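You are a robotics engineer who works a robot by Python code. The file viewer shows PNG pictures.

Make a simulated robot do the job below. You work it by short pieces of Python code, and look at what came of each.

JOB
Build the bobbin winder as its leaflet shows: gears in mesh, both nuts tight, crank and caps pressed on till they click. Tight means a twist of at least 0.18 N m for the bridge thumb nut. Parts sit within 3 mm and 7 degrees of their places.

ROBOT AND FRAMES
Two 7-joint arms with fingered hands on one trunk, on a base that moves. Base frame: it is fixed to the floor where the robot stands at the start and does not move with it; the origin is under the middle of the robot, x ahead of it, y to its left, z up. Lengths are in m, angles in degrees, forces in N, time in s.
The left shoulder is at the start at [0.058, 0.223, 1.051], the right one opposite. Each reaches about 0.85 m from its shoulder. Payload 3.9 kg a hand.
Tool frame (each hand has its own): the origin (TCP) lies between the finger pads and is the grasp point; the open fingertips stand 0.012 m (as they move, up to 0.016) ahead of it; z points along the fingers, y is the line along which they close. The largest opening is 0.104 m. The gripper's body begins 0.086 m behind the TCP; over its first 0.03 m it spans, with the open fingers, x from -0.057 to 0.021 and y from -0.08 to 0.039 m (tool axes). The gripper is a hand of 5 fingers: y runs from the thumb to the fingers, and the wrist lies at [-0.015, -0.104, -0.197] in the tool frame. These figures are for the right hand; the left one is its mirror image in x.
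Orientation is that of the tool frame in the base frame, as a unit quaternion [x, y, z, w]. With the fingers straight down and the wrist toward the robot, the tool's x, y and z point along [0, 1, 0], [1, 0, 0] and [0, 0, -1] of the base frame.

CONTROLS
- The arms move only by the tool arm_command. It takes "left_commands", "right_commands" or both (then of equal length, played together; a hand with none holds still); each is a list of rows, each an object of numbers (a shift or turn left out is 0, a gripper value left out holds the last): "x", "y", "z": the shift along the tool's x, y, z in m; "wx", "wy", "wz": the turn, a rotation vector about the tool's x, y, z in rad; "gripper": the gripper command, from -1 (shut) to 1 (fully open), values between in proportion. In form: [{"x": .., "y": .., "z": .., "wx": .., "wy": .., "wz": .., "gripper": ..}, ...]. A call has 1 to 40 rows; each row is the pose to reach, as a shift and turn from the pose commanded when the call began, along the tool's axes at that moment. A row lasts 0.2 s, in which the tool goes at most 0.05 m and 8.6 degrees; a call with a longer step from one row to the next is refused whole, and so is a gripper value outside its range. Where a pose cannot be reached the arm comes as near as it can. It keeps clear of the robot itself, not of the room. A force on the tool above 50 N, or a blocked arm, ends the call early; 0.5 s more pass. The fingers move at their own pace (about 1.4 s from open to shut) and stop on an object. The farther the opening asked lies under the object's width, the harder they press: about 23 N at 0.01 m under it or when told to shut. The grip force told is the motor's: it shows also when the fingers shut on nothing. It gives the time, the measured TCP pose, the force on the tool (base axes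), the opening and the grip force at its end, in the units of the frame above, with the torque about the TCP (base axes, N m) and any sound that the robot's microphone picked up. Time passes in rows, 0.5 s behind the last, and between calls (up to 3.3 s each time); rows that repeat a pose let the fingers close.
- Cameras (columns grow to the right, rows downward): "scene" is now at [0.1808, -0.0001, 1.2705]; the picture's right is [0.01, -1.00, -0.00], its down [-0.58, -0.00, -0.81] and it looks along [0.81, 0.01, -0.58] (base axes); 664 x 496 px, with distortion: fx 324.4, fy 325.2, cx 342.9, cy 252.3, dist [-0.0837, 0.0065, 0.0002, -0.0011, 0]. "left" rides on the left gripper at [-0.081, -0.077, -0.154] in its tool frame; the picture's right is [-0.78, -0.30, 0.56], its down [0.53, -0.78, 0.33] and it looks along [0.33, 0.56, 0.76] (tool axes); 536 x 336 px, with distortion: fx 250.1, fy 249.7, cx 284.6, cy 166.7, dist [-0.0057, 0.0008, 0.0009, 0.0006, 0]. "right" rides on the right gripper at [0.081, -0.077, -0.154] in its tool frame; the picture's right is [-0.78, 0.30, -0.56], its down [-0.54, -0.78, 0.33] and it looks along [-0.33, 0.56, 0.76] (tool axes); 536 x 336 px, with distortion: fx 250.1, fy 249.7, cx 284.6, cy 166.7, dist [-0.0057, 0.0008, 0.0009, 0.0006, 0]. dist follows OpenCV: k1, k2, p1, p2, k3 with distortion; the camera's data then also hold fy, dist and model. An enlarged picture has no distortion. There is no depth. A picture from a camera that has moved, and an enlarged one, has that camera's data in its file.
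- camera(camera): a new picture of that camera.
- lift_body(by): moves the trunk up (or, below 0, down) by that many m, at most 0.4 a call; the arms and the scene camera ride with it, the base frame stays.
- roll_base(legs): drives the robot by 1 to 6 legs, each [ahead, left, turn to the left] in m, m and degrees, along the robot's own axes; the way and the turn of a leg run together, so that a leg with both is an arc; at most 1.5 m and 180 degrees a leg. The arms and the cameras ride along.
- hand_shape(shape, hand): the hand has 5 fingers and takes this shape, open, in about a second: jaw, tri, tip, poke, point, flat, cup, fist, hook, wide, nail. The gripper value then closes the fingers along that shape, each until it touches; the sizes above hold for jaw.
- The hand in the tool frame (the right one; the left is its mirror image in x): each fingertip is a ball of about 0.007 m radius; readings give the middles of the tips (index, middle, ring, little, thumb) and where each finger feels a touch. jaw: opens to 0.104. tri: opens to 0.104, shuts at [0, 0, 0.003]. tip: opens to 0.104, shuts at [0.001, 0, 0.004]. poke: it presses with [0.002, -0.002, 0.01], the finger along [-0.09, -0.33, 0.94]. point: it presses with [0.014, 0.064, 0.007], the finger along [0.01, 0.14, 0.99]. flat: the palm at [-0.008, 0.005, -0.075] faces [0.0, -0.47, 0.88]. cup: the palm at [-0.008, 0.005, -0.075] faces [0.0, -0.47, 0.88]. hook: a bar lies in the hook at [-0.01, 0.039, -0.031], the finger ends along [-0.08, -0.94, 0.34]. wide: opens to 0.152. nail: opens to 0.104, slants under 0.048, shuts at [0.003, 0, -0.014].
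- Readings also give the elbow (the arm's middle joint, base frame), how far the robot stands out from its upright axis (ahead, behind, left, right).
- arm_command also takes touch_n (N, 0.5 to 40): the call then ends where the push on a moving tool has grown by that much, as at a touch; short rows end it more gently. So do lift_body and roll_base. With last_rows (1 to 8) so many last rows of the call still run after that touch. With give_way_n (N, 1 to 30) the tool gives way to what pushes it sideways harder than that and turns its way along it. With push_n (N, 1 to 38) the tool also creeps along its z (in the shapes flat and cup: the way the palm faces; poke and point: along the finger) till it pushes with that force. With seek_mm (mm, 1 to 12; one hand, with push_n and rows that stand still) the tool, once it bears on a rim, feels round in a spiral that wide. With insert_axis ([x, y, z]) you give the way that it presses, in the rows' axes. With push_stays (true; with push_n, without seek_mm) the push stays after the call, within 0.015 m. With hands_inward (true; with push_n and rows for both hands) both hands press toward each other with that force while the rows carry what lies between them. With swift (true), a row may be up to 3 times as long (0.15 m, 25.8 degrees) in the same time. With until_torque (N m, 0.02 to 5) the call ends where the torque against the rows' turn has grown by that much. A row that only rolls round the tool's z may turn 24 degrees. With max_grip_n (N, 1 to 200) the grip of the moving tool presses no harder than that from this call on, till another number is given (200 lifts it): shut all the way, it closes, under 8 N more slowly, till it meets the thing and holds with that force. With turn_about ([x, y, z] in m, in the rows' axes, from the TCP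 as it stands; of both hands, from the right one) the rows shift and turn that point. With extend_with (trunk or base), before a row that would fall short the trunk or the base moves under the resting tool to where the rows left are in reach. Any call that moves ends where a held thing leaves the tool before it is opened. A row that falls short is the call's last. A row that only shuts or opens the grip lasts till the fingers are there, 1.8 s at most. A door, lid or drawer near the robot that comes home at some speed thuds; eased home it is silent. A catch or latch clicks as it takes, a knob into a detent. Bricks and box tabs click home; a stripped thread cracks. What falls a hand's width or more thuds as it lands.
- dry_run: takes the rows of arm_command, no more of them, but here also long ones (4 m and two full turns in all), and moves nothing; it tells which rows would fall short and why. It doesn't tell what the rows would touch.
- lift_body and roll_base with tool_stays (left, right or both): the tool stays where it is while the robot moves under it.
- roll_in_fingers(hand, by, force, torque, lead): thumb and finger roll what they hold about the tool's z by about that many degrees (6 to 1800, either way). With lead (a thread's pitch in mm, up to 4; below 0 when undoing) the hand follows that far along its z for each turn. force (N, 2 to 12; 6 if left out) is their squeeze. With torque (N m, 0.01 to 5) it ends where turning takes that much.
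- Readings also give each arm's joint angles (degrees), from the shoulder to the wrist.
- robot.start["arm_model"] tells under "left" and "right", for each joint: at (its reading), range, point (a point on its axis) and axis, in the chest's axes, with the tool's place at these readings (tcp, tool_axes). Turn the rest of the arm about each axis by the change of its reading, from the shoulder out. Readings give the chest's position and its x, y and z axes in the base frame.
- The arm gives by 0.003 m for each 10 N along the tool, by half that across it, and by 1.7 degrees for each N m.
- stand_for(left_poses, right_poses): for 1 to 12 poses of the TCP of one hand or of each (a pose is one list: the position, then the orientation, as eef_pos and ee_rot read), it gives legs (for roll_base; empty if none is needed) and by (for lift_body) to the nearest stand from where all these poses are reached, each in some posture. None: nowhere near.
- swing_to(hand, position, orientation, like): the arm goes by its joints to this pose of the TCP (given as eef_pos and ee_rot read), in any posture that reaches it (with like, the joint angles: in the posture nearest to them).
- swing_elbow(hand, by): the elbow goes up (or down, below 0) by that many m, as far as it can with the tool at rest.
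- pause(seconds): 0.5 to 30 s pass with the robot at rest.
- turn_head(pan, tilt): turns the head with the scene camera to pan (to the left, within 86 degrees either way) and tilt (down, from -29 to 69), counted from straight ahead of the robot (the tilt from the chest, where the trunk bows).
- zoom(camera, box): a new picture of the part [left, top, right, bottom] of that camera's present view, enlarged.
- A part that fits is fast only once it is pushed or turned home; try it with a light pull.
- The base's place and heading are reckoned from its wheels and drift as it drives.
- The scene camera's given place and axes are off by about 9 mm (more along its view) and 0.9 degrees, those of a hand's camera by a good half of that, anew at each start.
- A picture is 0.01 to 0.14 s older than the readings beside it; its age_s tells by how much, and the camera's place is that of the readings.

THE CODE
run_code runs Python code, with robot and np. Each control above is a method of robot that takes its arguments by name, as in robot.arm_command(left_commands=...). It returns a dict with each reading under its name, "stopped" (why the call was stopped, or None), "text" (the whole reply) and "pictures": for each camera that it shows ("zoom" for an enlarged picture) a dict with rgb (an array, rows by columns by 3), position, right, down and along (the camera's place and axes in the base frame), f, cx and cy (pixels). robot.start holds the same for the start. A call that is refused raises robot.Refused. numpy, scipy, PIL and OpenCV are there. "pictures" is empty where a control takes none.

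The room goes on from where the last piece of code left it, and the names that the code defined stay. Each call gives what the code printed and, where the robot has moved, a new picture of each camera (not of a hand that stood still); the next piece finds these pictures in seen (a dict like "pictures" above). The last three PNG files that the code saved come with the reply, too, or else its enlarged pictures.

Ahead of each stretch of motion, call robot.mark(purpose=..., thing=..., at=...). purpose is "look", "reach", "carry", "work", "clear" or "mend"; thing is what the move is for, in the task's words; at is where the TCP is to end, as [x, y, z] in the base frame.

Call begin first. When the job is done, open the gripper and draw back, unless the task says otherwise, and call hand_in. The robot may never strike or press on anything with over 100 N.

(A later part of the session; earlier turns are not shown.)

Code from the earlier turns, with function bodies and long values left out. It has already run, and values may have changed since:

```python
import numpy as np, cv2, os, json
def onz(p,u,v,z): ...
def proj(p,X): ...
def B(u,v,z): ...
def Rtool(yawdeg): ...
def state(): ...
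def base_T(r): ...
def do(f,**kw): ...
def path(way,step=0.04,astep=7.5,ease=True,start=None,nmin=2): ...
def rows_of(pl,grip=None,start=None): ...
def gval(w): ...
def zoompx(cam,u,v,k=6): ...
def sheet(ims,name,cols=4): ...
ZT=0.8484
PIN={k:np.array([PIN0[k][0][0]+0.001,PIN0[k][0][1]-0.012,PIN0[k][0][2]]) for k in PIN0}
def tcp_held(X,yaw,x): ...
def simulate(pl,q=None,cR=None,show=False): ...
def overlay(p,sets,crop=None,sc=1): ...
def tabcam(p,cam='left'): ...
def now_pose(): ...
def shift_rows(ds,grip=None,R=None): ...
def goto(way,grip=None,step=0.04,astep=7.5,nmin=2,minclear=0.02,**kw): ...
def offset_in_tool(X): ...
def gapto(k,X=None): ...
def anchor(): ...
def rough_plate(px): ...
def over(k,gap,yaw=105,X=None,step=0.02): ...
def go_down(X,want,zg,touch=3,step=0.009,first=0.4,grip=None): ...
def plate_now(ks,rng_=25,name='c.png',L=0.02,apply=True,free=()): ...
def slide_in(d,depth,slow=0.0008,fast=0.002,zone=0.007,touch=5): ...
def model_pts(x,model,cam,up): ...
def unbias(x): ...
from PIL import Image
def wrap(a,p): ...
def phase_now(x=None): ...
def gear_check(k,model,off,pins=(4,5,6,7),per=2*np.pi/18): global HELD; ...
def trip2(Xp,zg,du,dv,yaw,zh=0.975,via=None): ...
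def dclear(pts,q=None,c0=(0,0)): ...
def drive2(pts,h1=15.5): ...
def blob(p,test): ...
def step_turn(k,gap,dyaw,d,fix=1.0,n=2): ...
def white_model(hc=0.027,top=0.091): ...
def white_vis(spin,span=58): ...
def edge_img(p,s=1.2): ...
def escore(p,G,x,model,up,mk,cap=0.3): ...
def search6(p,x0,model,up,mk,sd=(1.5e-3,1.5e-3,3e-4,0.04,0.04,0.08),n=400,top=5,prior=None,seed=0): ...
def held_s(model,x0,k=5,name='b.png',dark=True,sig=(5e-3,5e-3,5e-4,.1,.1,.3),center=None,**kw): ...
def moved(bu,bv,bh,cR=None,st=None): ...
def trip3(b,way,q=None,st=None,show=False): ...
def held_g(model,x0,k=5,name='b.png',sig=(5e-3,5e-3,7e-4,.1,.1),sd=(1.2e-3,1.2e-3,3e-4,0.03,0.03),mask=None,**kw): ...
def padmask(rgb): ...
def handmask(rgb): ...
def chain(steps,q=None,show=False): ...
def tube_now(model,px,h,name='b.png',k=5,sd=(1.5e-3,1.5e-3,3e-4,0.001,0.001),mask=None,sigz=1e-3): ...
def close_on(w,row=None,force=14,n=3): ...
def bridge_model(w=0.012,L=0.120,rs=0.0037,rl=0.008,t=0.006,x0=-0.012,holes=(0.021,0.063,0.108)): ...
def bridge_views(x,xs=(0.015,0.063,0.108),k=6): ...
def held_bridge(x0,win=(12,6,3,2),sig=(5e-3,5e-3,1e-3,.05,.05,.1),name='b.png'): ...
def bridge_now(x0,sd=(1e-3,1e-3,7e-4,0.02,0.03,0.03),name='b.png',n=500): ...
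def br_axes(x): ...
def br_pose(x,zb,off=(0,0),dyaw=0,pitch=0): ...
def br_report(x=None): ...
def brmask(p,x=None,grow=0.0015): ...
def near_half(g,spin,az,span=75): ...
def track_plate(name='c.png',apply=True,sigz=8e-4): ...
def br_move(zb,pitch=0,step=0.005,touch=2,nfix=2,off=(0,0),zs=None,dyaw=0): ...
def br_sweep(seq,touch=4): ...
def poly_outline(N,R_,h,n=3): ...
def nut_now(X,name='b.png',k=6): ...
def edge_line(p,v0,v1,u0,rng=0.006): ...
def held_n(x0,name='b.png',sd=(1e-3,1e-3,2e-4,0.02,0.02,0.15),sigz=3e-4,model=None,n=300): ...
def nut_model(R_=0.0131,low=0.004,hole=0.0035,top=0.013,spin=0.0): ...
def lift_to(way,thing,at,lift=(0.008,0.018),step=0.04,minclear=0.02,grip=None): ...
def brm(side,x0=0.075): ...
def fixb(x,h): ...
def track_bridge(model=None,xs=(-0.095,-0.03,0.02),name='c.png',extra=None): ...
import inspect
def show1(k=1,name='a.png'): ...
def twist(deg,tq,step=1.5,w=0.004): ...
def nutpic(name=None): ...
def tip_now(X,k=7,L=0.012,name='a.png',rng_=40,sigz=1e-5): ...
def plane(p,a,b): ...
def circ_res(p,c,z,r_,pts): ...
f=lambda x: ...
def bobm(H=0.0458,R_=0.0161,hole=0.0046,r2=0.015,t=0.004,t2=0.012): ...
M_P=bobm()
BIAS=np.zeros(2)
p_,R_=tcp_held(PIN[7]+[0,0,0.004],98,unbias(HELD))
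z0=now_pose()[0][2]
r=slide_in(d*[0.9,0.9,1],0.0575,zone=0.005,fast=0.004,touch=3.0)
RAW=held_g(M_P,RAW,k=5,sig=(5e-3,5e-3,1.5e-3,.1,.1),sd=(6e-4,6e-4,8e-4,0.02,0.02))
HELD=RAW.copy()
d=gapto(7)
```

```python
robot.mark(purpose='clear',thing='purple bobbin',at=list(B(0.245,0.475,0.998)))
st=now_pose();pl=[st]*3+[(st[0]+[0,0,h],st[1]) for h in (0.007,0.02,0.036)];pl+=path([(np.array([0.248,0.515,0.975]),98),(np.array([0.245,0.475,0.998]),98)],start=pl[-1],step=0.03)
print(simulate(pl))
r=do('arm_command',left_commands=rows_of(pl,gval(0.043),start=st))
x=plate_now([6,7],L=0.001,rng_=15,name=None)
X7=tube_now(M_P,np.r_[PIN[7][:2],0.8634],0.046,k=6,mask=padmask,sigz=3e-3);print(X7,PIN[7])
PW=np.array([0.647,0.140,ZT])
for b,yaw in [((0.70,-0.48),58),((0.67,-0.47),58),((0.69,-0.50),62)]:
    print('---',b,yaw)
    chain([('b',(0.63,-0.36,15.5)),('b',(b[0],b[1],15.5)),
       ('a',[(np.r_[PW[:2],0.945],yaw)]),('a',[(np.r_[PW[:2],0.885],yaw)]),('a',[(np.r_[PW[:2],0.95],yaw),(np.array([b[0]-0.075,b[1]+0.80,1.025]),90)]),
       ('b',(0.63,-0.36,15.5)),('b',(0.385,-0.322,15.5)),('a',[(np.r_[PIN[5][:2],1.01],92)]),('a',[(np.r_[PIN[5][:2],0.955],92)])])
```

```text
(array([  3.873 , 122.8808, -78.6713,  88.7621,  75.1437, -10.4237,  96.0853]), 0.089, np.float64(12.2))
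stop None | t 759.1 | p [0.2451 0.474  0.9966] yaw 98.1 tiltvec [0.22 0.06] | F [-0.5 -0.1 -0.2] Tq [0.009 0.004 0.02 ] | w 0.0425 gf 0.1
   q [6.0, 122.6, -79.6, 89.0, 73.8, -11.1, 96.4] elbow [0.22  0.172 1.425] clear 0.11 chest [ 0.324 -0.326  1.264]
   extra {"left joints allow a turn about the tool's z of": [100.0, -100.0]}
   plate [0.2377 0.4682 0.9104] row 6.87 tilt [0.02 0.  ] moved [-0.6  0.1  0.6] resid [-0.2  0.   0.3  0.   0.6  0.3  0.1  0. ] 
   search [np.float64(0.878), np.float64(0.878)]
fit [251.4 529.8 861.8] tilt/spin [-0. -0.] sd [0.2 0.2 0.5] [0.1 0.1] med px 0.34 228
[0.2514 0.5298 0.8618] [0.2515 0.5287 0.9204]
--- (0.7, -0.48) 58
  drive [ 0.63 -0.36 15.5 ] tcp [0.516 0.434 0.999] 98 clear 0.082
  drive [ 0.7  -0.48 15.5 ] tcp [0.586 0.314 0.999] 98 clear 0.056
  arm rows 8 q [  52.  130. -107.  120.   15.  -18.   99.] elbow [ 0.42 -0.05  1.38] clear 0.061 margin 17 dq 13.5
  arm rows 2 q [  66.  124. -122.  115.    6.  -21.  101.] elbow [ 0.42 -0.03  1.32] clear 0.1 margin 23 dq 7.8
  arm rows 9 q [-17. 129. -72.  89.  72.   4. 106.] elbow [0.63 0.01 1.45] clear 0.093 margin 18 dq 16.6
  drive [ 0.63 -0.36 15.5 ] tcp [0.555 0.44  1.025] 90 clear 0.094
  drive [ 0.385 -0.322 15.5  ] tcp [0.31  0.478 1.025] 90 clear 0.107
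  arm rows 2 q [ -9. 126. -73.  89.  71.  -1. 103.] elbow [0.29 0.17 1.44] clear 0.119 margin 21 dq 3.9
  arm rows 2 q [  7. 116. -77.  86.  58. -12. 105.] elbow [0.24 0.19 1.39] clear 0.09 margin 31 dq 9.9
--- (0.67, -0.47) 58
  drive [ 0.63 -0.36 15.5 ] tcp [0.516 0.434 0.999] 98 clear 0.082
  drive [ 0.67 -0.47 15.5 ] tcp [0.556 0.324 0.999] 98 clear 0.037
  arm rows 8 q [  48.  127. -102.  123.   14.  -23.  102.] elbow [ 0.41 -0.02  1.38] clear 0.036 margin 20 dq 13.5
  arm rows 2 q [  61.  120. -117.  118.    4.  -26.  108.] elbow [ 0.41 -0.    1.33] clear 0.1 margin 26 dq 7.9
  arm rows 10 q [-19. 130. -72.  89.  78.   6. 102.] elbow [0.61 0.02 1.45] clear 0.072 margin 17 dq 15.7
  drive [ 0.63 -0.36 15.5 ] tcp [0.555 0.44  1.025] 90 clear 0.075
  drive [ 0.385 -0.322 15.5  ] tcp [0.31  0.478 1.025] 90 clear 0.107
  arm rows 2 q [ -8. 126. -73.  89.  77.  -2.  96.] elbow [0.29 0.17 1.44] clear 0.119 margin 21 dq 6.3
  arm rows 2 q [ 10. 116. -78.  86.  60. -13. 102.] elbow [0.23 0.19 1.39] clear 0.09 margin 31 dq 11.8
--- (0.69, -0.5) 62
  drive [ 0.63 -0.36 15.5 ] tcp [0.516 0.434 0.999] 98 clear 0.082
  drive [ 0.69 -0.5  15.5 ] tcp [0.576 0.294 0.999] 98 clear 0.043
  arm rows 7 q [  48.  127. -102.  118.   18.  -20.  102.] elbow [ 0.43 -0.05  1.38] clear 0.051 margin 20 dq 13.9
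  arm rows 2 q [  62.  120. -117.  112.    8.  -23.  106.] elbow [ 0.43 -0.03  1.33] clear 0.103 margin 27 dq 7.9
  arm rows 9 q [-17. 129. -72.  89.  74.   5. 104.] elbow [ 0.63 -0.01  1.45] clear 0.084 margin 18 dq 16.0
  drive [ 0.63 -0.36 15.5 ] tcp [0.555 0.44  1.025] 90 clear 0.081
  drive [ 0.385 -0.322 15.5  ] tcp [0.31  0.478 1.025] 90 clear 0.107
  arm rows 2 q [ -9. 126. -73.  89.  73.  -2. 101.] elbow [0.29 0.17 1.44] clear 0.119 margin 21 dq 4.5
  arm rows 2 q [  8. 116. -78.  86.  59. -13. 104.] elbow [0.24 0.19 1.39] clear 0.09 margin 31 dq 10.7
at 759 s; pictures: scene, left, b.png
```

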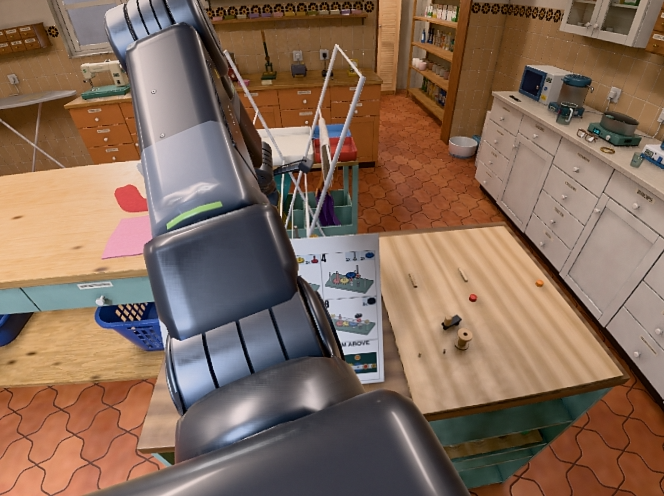

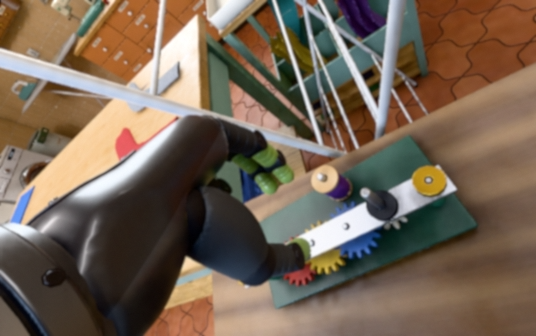

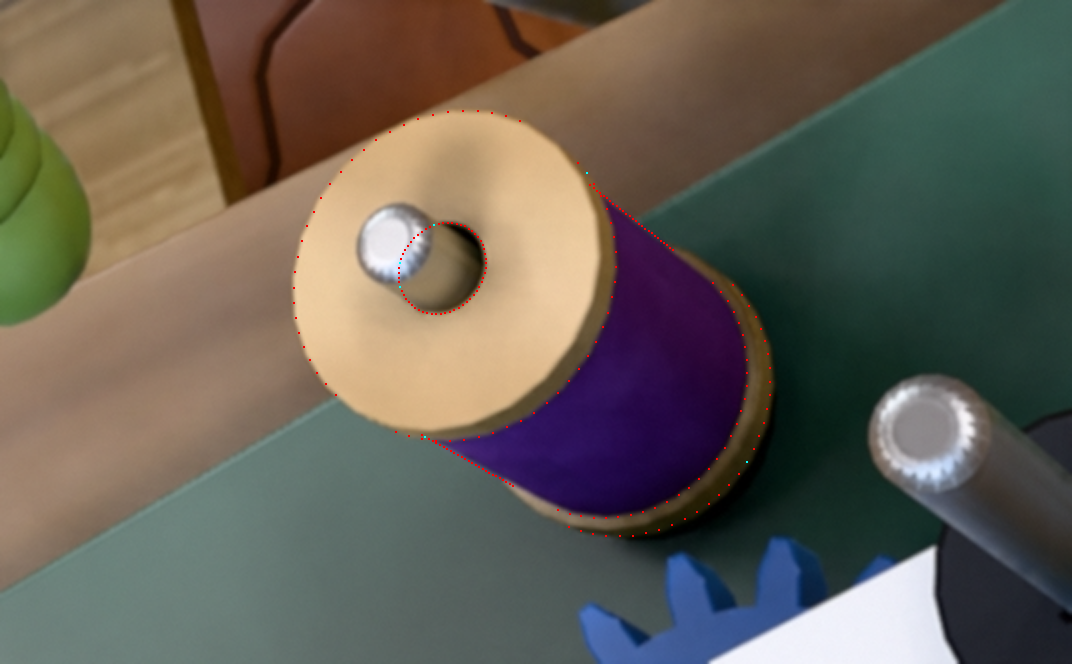

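```python
robot.mark(purpose='reach',thing='empty wooden bobbin',at=list(B(PW[0],PW[1],0.887)))
r=drive2([(0.635,-0.36),(0.705,-0.478)])
r=goto([(np.array([PW[0]-0.004,PW[1]+0.018,0.965]),64),(np.r_[PW[:2],0.94],58)],grip=gval(0.046))
v=tabcam(robot.camera(camera='left')['pictures']['left']);print(proj(v,PW+[0,0,0.038]))
```

```text
stop None | t 762.6 | p [0.5865 0.3145 0.999 ] yaw 98.4 tiltvec [0.16 0.28] | F [-0.3 -0.3  0.1] Tq [-0.004  0.009  0.   ] | w 0.0427 gf 0.0
   q [6.9, 122.5, -80.0, 89.1, 72.4, -11.5, 97.3] elbow [0.559 0.012 1.425] clear 0.062 chest [ 0.674 -0.485  1.266]
   base [ 0.7054 -0.474  15.881 ] min clear 0.064
   plan: rows 8 q [  53.  129. -108.  120.   12.  -18.  100.] clear 0.065 max dq 12.6
stop None | t 765.2 | p [0.645  0.1397 0.9393] yaw 58.1 tiltvec [-0.01 -0.11] | F [-0.5 -0.   0.2] Tq [0.   0.   0.03] | w 0.0454 gf 0.0
   q [53.5, 129.6, -108.7, 119.7, 13.7, -17.4, 98.1] elbow [ 0.428 -0.046  1.376] clear 0.106 chest [ 0.674 -0.484  1.266]
   extra {"left joints allow a turn about the tool's z of": [360.0, -130.0]}
[[317.6566 220.5513]]
at 765 s; pictures: scene, right, left
```

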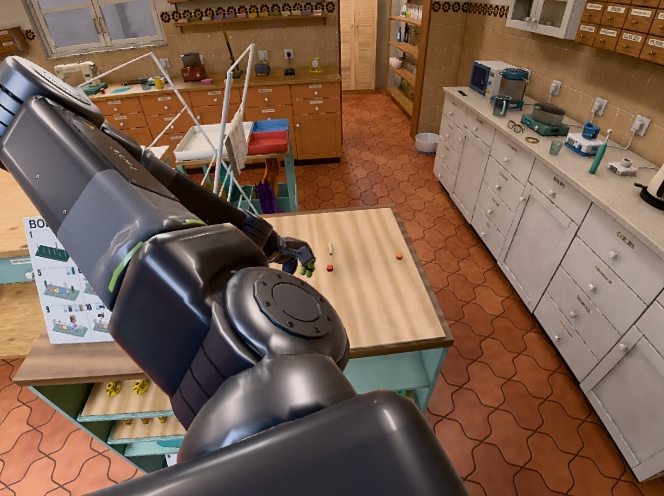

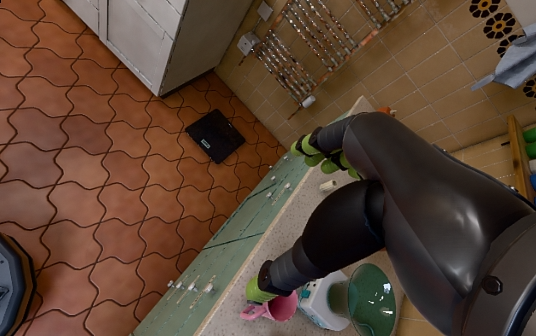

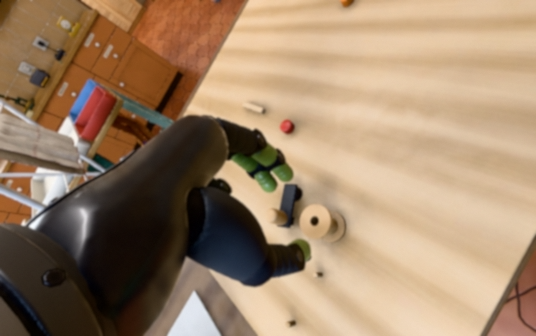

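```python
def wobm(H=0.0378,R_=0.0161,hole=0.0046,r2=0.009,t=0.004):
    return [('c',H,R_,'far'),('c',H,hole,'all'),('c',0.0002,R_,'near'),('c',t,r2,'near'),('s',t+0.001,t+0.010,r2),('c',H-t,R_,'near'),('c',t,R_,'near')]
M_W=wobm()
XW=tube_now(M_W,(315.5,221),0.038,k=6,mask=padmask,sigz=1e-3,name='a.png');print(XW,offset_in_tool(XW)*1e3)
CR1=tabcam(zoompx('left',288,205,6));Image.fromarray(CR1['rgb']).resize((1072,672),Image.LANCZOS).save('b.png')
CAP_R=tabcam(zoompx('left',287,127,6));Image.fromarray(CAP_R['rgb']).resize((1072,672),Image.LANCZOS).save('c.png')
```

```text
search [np.float64(0.794), np.float64(0.793)]
fit [645.  142.8 848.1] tilt/spin [-0. -0.] sd [0.1 0.2 0.4] [0.1 0.1] med px 0.33 218
[0.645  0.1428 0.8481] [ 0.7019  1.2128 91.2242]
at 765 s; pictures: a.png, b.png, c.png
```

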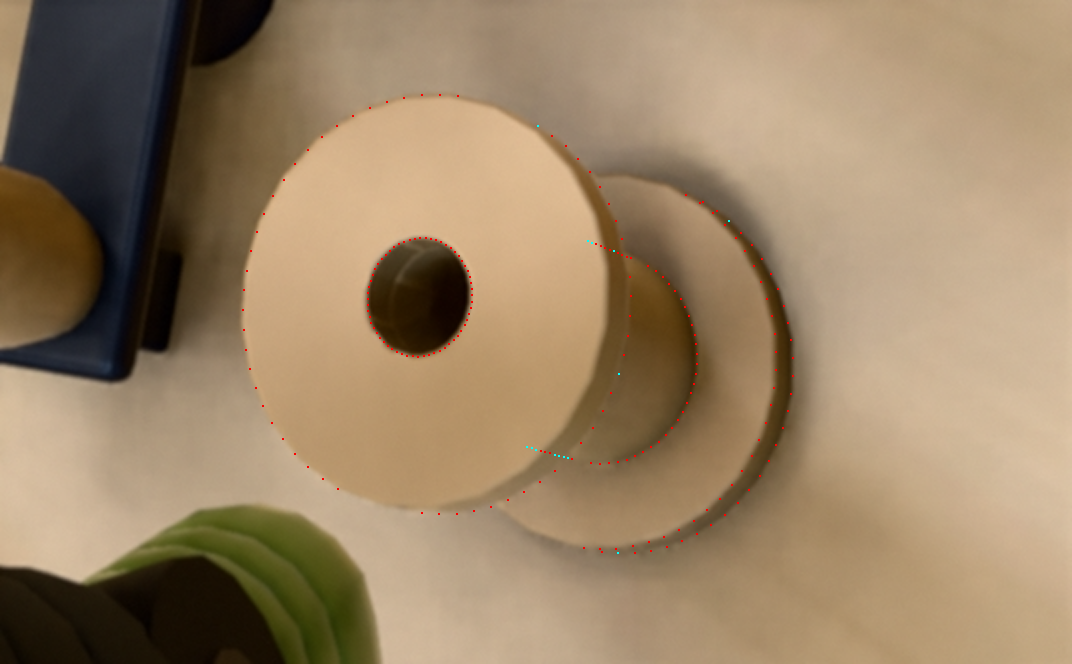

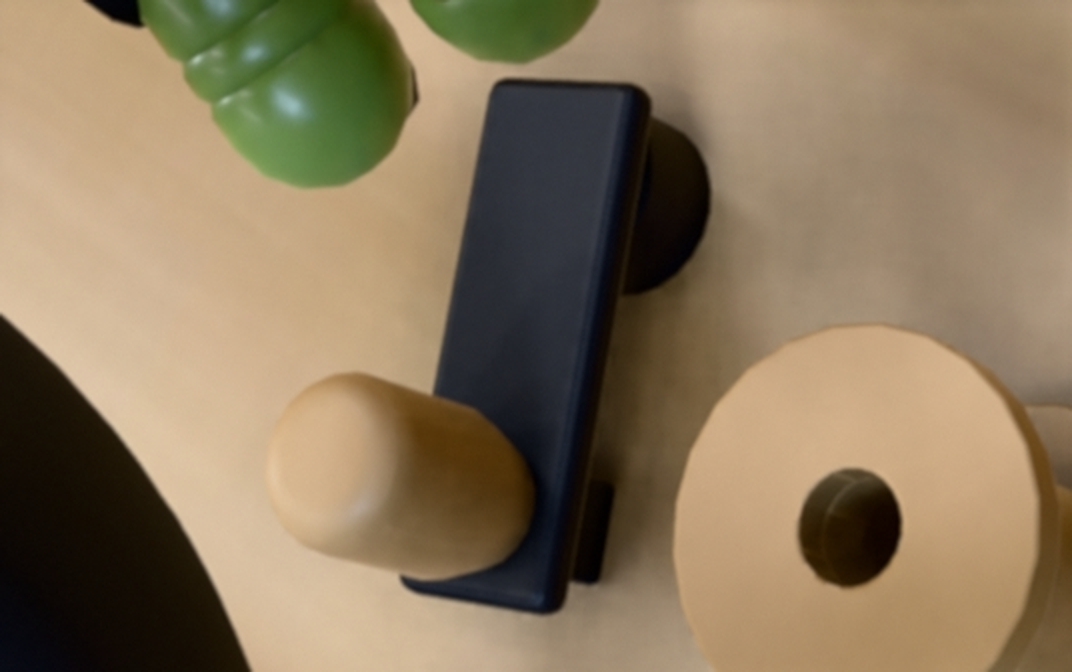

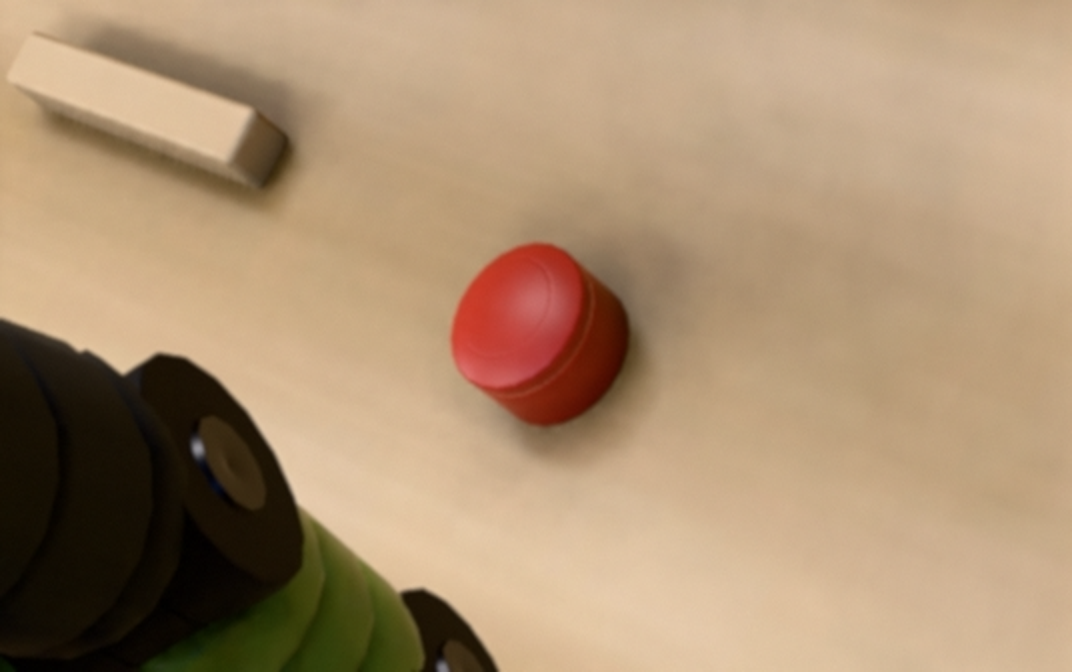

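```python
K=onz(CR1,165,230,0.894);print('knob',K, (Rtool(58).T@(K-np.r_[XW[:2],0.886])*1e3).round(1))
r=go_down(XW,(-0.001,-0.0008),XW[2]+0.0378,touch=3,step=0.012)
RAW=held_g(M_W,np.r_[offset_in_tool(XW),0,0],k=5,sig=(5e-3,5e-3,2e-3,.02,.02),sd=(1.2e-3,1.2e-3,5e-4,0.005,0.005))
print(now_pose()[0][2]-ZT, r['left_fingertips'])
```

```text
knob [0.6246 0.1841 0.894 ] [39.1 24.2 -8. ]
stop None | t 767.8 | p [0.6437 0.1447 0.885 ] yaw 58.1 tiltvec [-0.01 -0.11] | F [-0.4  0.1 -0.2] Tq [0. 0. 0.] | w 0.0454 gf 0.1
   q [66.9, 124.5, -122.0, 113.8, 6.8, -19.5, 99.4] elbow [ 0.422 -0.034  1.328] clear 0.096 chest [ 0.674 -0.484  1.266]
   extra {"left joints allow a turn about the tool's z of": [330.0, -130.0]}
   search [np.float64(0.855), np.float64(0.855), np.float64(0.855), np.float64(0.854), np.float64(0.854)]
fit [-2.5 -1.6 37.2] tilt/spin [ 0.3 -0.4] sd [0.1 0.1 0.3] [0.2 0.2] med px 0.26 227
0.03720341670381622 [[-0.009, 0.0297, 0.0033], [0.0076, 0.0304, 0.0031], [0.025, -0.0071, -0.0559], [0.0365, -0.0079, -0.0617], [0.0018, -0.0297, 0.0032]]
at 768 s; pictures: scene, left, b.png
```

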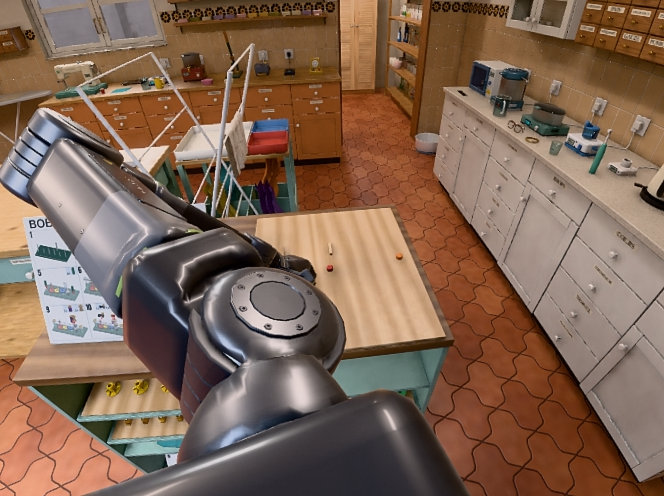

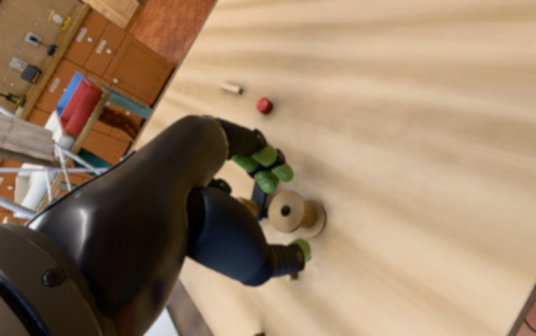

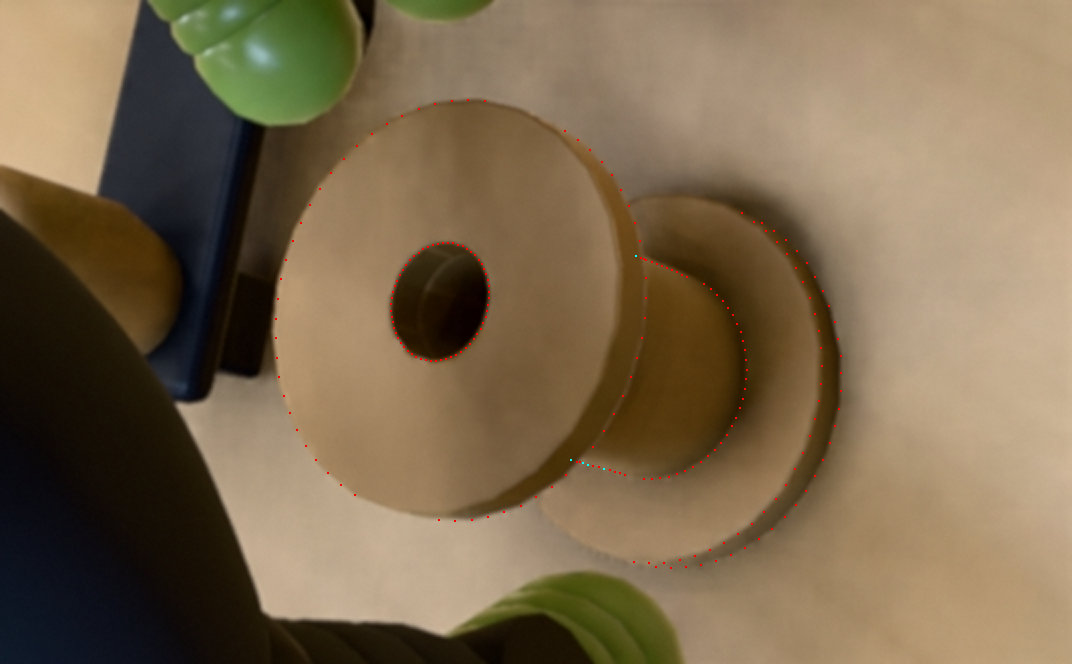

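```python
r=close_on(0.019,dict(x=float(RAW[0]+0.0007),y=float(RAW[1]+0.0013),z=-0.0006),force=11,n=2)
t=r['left_touch'];assert t[0] and t[1] and t[4],t
RAW=held_g(M_W,np.r_[-0.0007,-0.0013,0.0378,0,0],k=5,sig=(5e-3,5e-3,1.5e-3,.1,.1),sd=(1.0e-3,1.0e-3,5e-4,0.02,0.02))
```

```text
stop None | t 769.5 | p [0.6462 0.1428 0.8862] yaw 58.1 tiltvec [-0.01 -0.11] | F [0.3 0.5 0.2] Tq [ 0.018  0.008 -0.03 ] | w 0.0245 gf 7.7
   q [66.5, 124.5, -121.5, 114.4, 7.1, -19.9, 99.3] elbow [ 0.423 -0.03   1.323] clear 0.099 chest [ 0.674 -0.484  1.266]
   extra {'left_mean force': [0.02, -0.47, -0.27], 'left_touch': [[-0.0062, 0.0129, 0.0034], [0.0079, 0.0145, 0.0036], None, None, [-0.0001, -0.0129, 0.0025]], 'right_mean force': [-0.12, 0.0, 0.02], "left joints allow a turn about the tool's z of": [330.0, -130.0]}
   tips [[-0.0084, 0.0165, 0.0031], [0.0086, 0.0199, 0.0042], [0.0245, -0.0071, -0.0621], [0.0361, -0.0079, -0.0686], [-0.001, -0.0191, 0.0023]]
   search [np.float64(0.757), np.float64(0.757), np.float64(0.757), np.float64(0.751), np.float64(0.75)]
fit [ 0.5 -0.3 37.9] tilt/spin [ 0.9 -1.2] sd [0.2 0.1 0.4] [0.2 0.2] med px 0.3 207
at 770 s; pictures: scene, left, b.png
```

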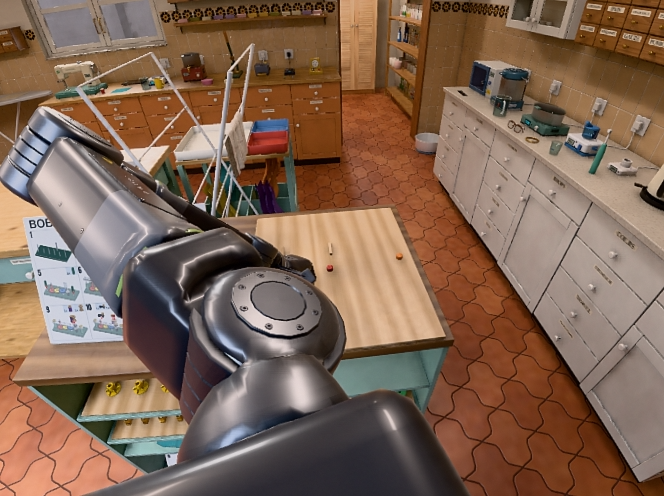

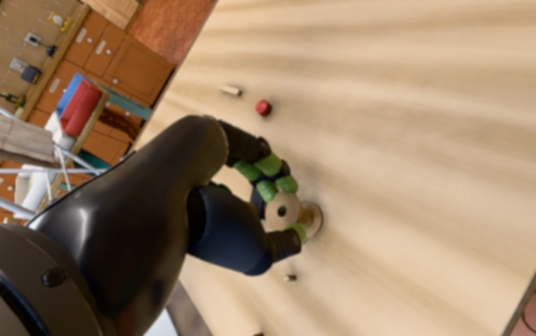

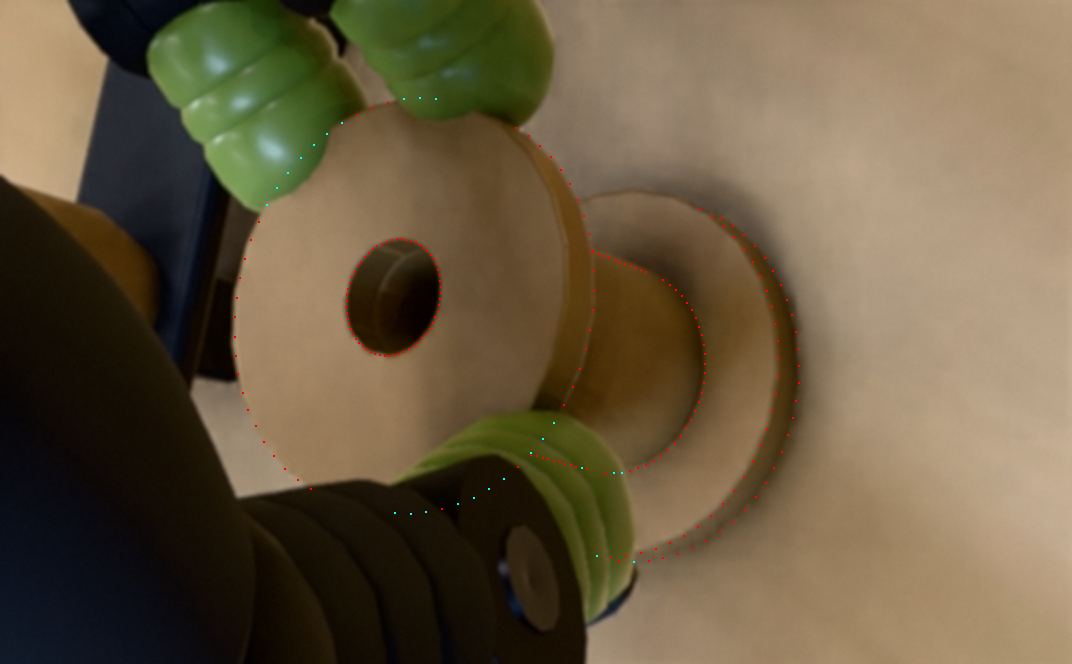

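```python
robot.mark(purpose='carry',thing='empty wooden bobbin',at=list(B(PIN[5][0],PIN[5][1],0.956)))
r=do('arm_command',left_commands=shift_rows([(0,0,0.007),(0,0,0.018),(0,0,0.03)]))
t=r['left_touch'];assert t[0] and t[1] and t[4] and r['left_gripper_width']>0.021,t
RAW=held_g(M_W,RAW,k=5,sig=(5e-3,5e-3,1.5e-3,.1,.1),sd=(1.0e-3,1.0e-3,5e-4,0.02,0.02))
assert abs(RAW[2]-0.038)<0.002 and np.hypot(*RAW[3:5])<0.1
bu,bv,_=base_T(state())
r=goto([(np.array([0.645,0.155,0.96]),63),(np.array([bu-0.10,bv+0.795,1.025]),98)],step=0.04)
t=r['left_touch'];assert t[0] and t[1] and t[4],t
r=drive2([(0.635,-0.36),(0.402,-0.320)])
pc=robot.camera(camera='left')['pictures']['left']
Image.fromarray(pc['rgb']).resize((1072,672),Image.LANCZOS).save('a.png')
v=tabcam(pc)
for k in PIN: print(k, proj(v,PIN[k]).round(1))
```

```text
stop None | t 770.6 | p [0.6452 0.1424 0.918 ] yaw 58.1 tiltvec [-0.01 -0.11] | F [-0.2 -0.3 -0.1] Tq [-0.028 -0.012 -0.03 ] | w 0.0245 gf 7.8
   q [58.8, 127.1, -113.6, 117.3, 11.7, -18.5, 97.8] elbow [ 0.424 -0.041  1.352] clear 0.103 chest [ 0.674 -0.484  1.266]
   extra {'left_touch': [[-0.0061, 0.0127, 0.0034], [0.0079, 0.015, 0.004], None, None, [0.0002, -0.0126, 0.0032]], "left joints allow a turn about the tool's z of": [360.0, -130.0]}
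   search [np.float64(0.748), np.float64(0.748), np.float64(0.747), np.float64(0.747), np.float64(0.747)]
fit [ 0.7 -0.2 38.1] tilt/spin [ 0.8 -1.2] sd [0.2 0.1 0.4] [0.2 0.2] med px 0.23 204
   plan: rows 8 q [  5. 125. -75.  89.  88. -14.  82.] clear 0.084 max dq 15.6
stop None | t 773.8 | p [0.6066 0.3197 1.0271] yaw 97.9 tiltvec [-0.04  0.58] | F [ 0.1 -0.5 -0.6] Tq [-0.008  0.018  0.   ] | w 0.0261 gf 7.7
   q [-5.1, 127.3, -74.4, 89.8, 89.9, -6.8, 86.9] elbow [0.603 0.008 1.447] clear 0.084 chest [ 0.674 -0.483  1.266]
   extra {'left_touch': [[-0.0054, 0.0135, 0.0028], [0.0079, 0.0146, 0.0027], None, None, [0.0001, -0.0127, 0.0037]], "left joints allow a turn about the tool's z of": [0.0, -110.0]}
stop None | t 777.2 | p [0.3054 0.4742 1.026 ] yaw 97.8 tiltvec [-0.14  0.08] | F [-1.3  0.5  0.3] Tq [ 0.029  0.034 -0.01 ] | w 0.0247 gf 7.6
   q [-3.7, 127.0, -74.4, 89.5, 92.9, -8.0, 83.0] elbow [0.297 0.163 1.449] clear 0.127 chest [ 0.372 -0.329  1.266]
   extra {'left_touch': [[-0.0053, 0.0128, 0.0045], [0.0083, 0.0159, 0.0029], None, None, [0.001, -0.0126, 0.0029]]}
   base [ 0.4071 -0.3205 15.981 ] min clear 0.081
1 [[224.4 285.4]]
2 [[262.2 272.9]]
3 [[279.3 260.4]]
4 [[306.5 246.6]]
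5 [[342.  233.1]]
6 [[369.2 211.3]]
7 [[287.5 202.3]]
at 777 s; pictures: scene, right, left, b.png, a.png
```

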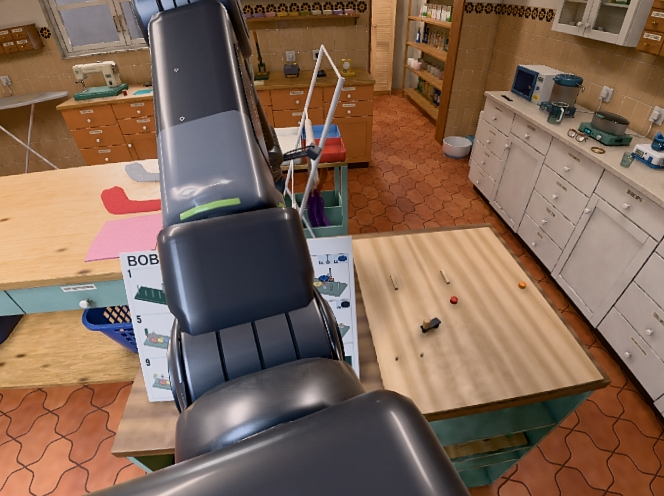

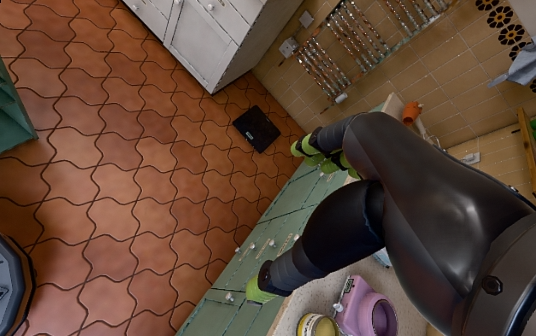

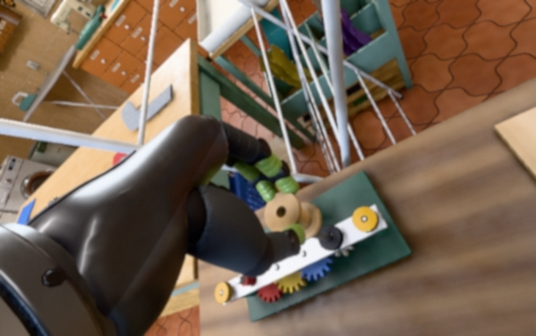

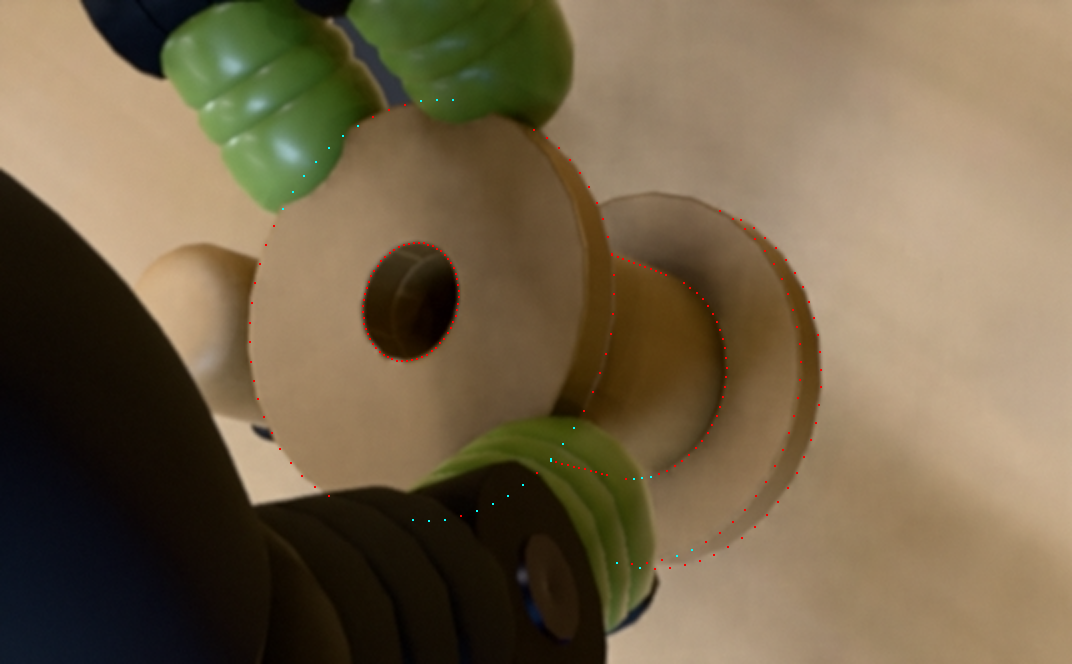

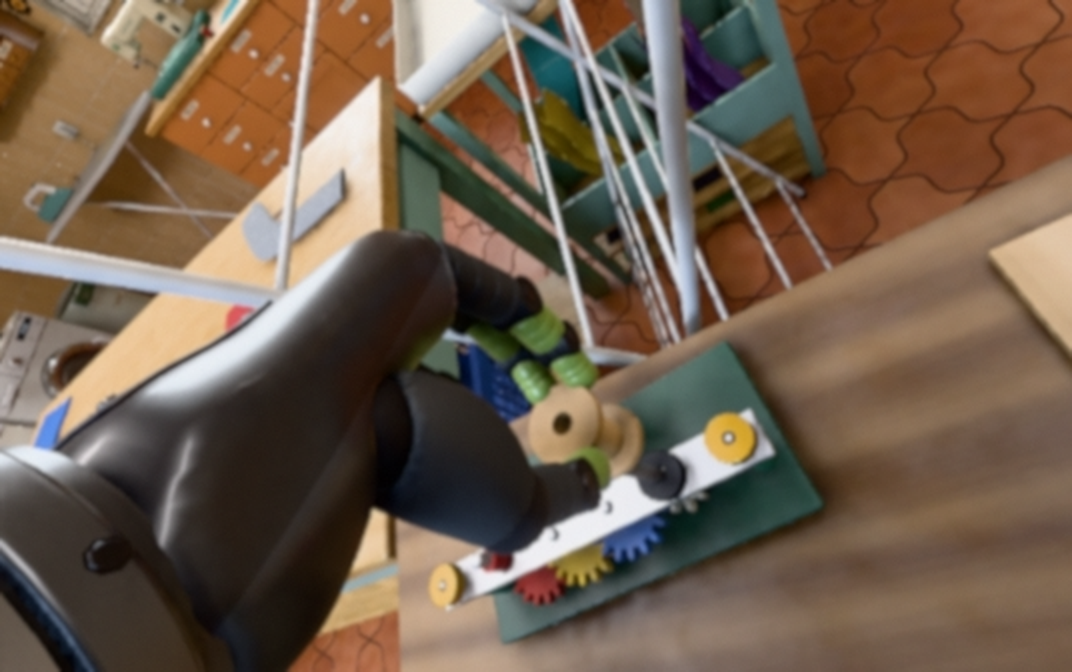

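```python
rough_plate({6:(364.5,218.5),1:(221.5,292)})
x=plate_now([1,4,6],L=0.001,rng_=15)
anchor()
RAW=held_g(M_W,RAW,k=5,sig=(5e-3,5e-3,1.5e-3,.1,.1),sd=(8e-4,8e-4,4e-4,0.015,0.015));HELD=RAW.copy()
SPL=np.array([0.0001,-0.0004,0.967-0.8939])
d=gapto(5,PIN[5]+SPL)
def showsp(name='a.png'):
    S=PIN[5]+SPL;v=tabcam(robot.camera(camera='left')['pictures']['left']);p=tabcam(zoompx('left',*proj(v,S-[0,0,0.02])[0],6))
    P=model_pts(np.r_[S,0,0],[('c',-0.002,0.004,'all'),('s',-0.003,-0.048,0.004)],p['position'],1)[0]
    sheet([overlay(p,[P],sc=2)],name,1)
showsp()
```

```text
rough [0.2302 0.4624] 7.3014671257915165
   plate [0.23   0.462  0.9099] row 7.45 tilt [0.01 0.09] moved [-0.2 -0.4  0. ] resid [ 0.5 -0.4 -1.2  3.   0.3 -0.6  0.1  0.3  0.1  0.5] 
   reframed: base [ 0.4074 -0.3157 15.3349] tcp [0.3147 0.4801 1.026 ]
   search [np.float64(0.716), np.float64(0.712), np.float64(0.711), np.float64(0.71), np.float64(0.709)]
fit [ 3.  -0.4 38.2] tilt/spin [1.4 1. ] sd [0.2 0.2 0.4] [0.2 0.2] med px 0.21 186
   pin - part (mm) [-11.04  -4.01 -21.55] lean [0.9 1.4]
at 777 s; pictures: c.png, b.png, a.png
```

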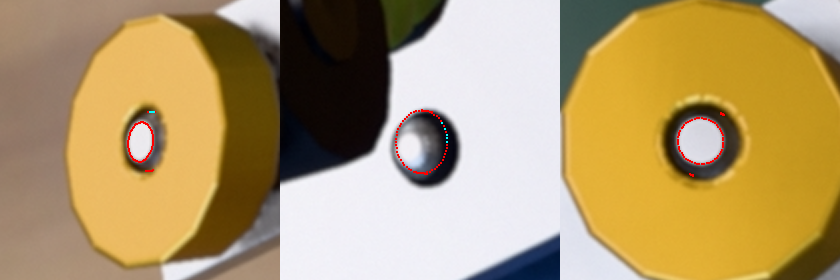

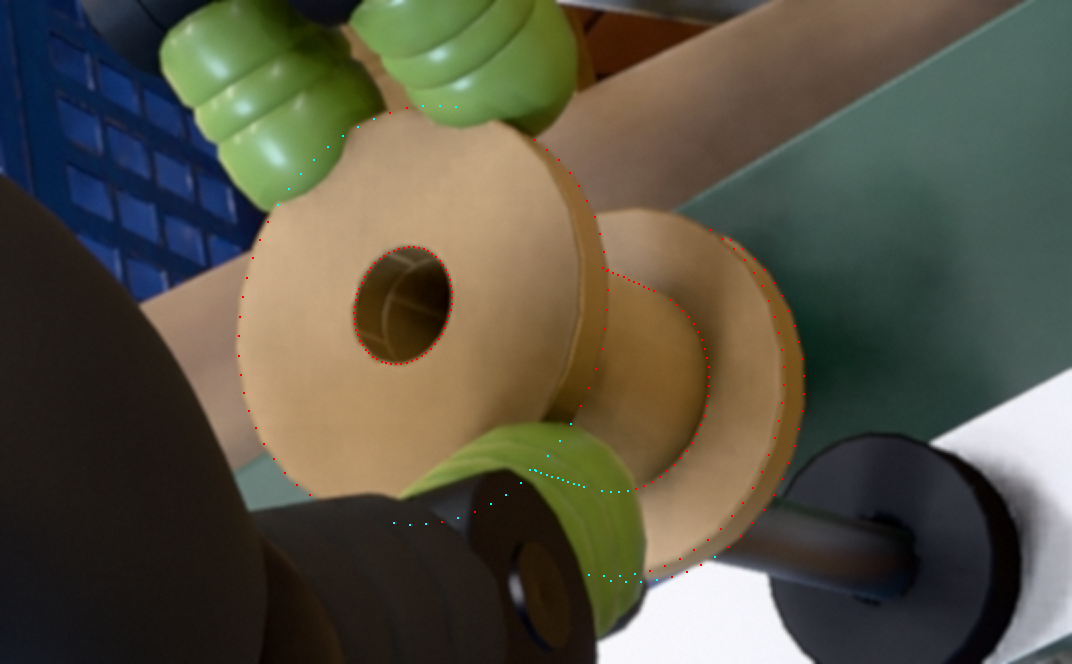

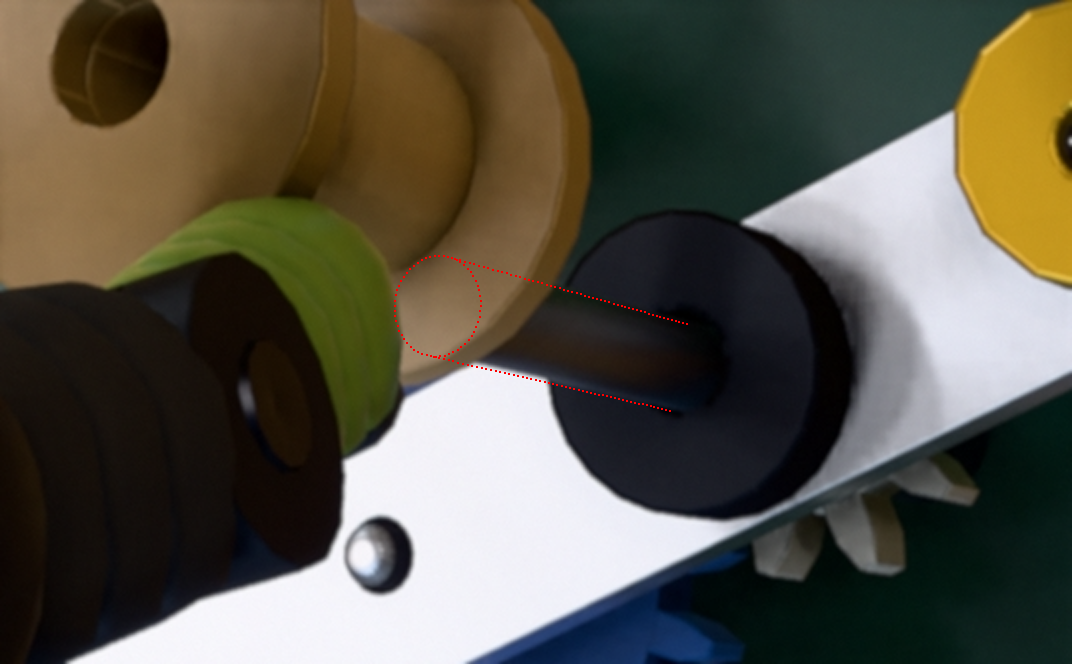

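```python
r=over(5,0.0045,yaw=98,X=PIN[5]+SPL,step=0.008)
x=plate_now([1,6],L=0.001,rng_=15,name=None)
RAW=held_g(M_W,RAW,k=5,sig=(5e-3,5e-3,1.5e-3,.1,.1),sd=(8e-4,8e-4,4e-4,0.015,0.015),name=None);HELD=RAW.copy()
d=gapto(5,PIN[5]+SPL)
r=step_turn(5,0.002,0,d)
x=plate_now([1,6],L=0.001,rng_=15,name=None)
RAW=held_g(M_W,RAW,k=5,sig=(5e-3,5e-3,1.5e-3,.1,.1),sd=(8e-4,8e-4,4e-4,0.015,0.015));HELD=RAW.copy()
d=gapto(5,PIN[5]+SPL);showsp()
```

```text
plan: rows 5 q [  7. 124. -79.  92.  66. -13. 105.] clear 0.113 max dq 11.0
stop None | t 779.1 | p [0.3044 0.4743 1.0098] yaw 97.8 tiltvec [0.52 1.57] | F [ 0.1 -0.4  0.1] Tq [-0.009 -0.004  0.02 ] | w 0.0238 gf 7.8
   q [7.0, 124.3, -79.0, 91.4, 65.9, -12.6, 104.3] elbow [0.268 0.168 1.434] clear 0.112 chest [ 0.373 -0.324  1.266]
   extra {'left_touch': [[-0.005, 0.0125, 0.0046], [0.0076, 0.0162, 0.0024], None, None, [0.0009, -0.0128, 0.0033]], "left joints allow a turn about the tool's z of": [110.0, -110.0]}
   plate [0.2391 0.4693 0.9095] row 6.72 tilt [ 0.01 -0.05] moved [-0.1  0.6 -0.5] resid [-0.2  0.   0.1 -0.1 -0.6 -0.1  0.  -0.3] 
   search [np.float64(0.736), np.float64(0.736), np.float64(0.735), np.float64(0.735), np.float64(0.732)]
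fit [ 2.5  0.  38.2] tilt/spin [0.6 0.5] sd [0.2 0.2 0.4] [0.2 0.2] med px 0.22 186
   pin - part (mm) [-1.16  0.11 -4.3 ] lean [-0.2 -0.8]
stop None | t 780.0 | p [0.3031 0.4768 1.007 ] yaw 97.8 tiltvec [0.39 1.17] | F [-0.3 -0.  -0.2] Tq [-0.003 -0.045  0.   ] | w 0.0238 gf 7.2
   q [4.5, 124.1, -78.5, 90.4, 68.9, -10.9, 102.7] elbow [0.275 0.169 1.431] clear 0.115 chest [ 0.373 -0.324  1.266]
   extra {'left_touch': [[-0.0051, 0.0128, 0.0043], [0.0076, 0.0157, 0.003], None, None, [0.0004, -0.0131, 0.0027]], "left joints allow a turn about the tool's z of": [110.0, -110.0]}
   plate [0.2382 0.4686 0.9096] row 6.71 tilt [ 0.   -0.03] moved [-0.9 -0.7  0.2] resid [-0.1  0.   0.1 -0.  -0.3 -0.   0.  -0.2] 
   search [np.float64(0.743), np.float64(0.743), np.float64(0.743), np.float64(0.741), np.float64(0.739)]
fit [ 2.5  0.  38.2] tilt/spin [0.6 0.5] sd [0.2 0.2 0.4] [0.2 0.2] med px 0.26 184
   pin - part (mm) [-0.12 -1.25 -2.17] lean [-0.1 -0.3]
at 780 s; pictures: scene, left, b.png, a.png
```

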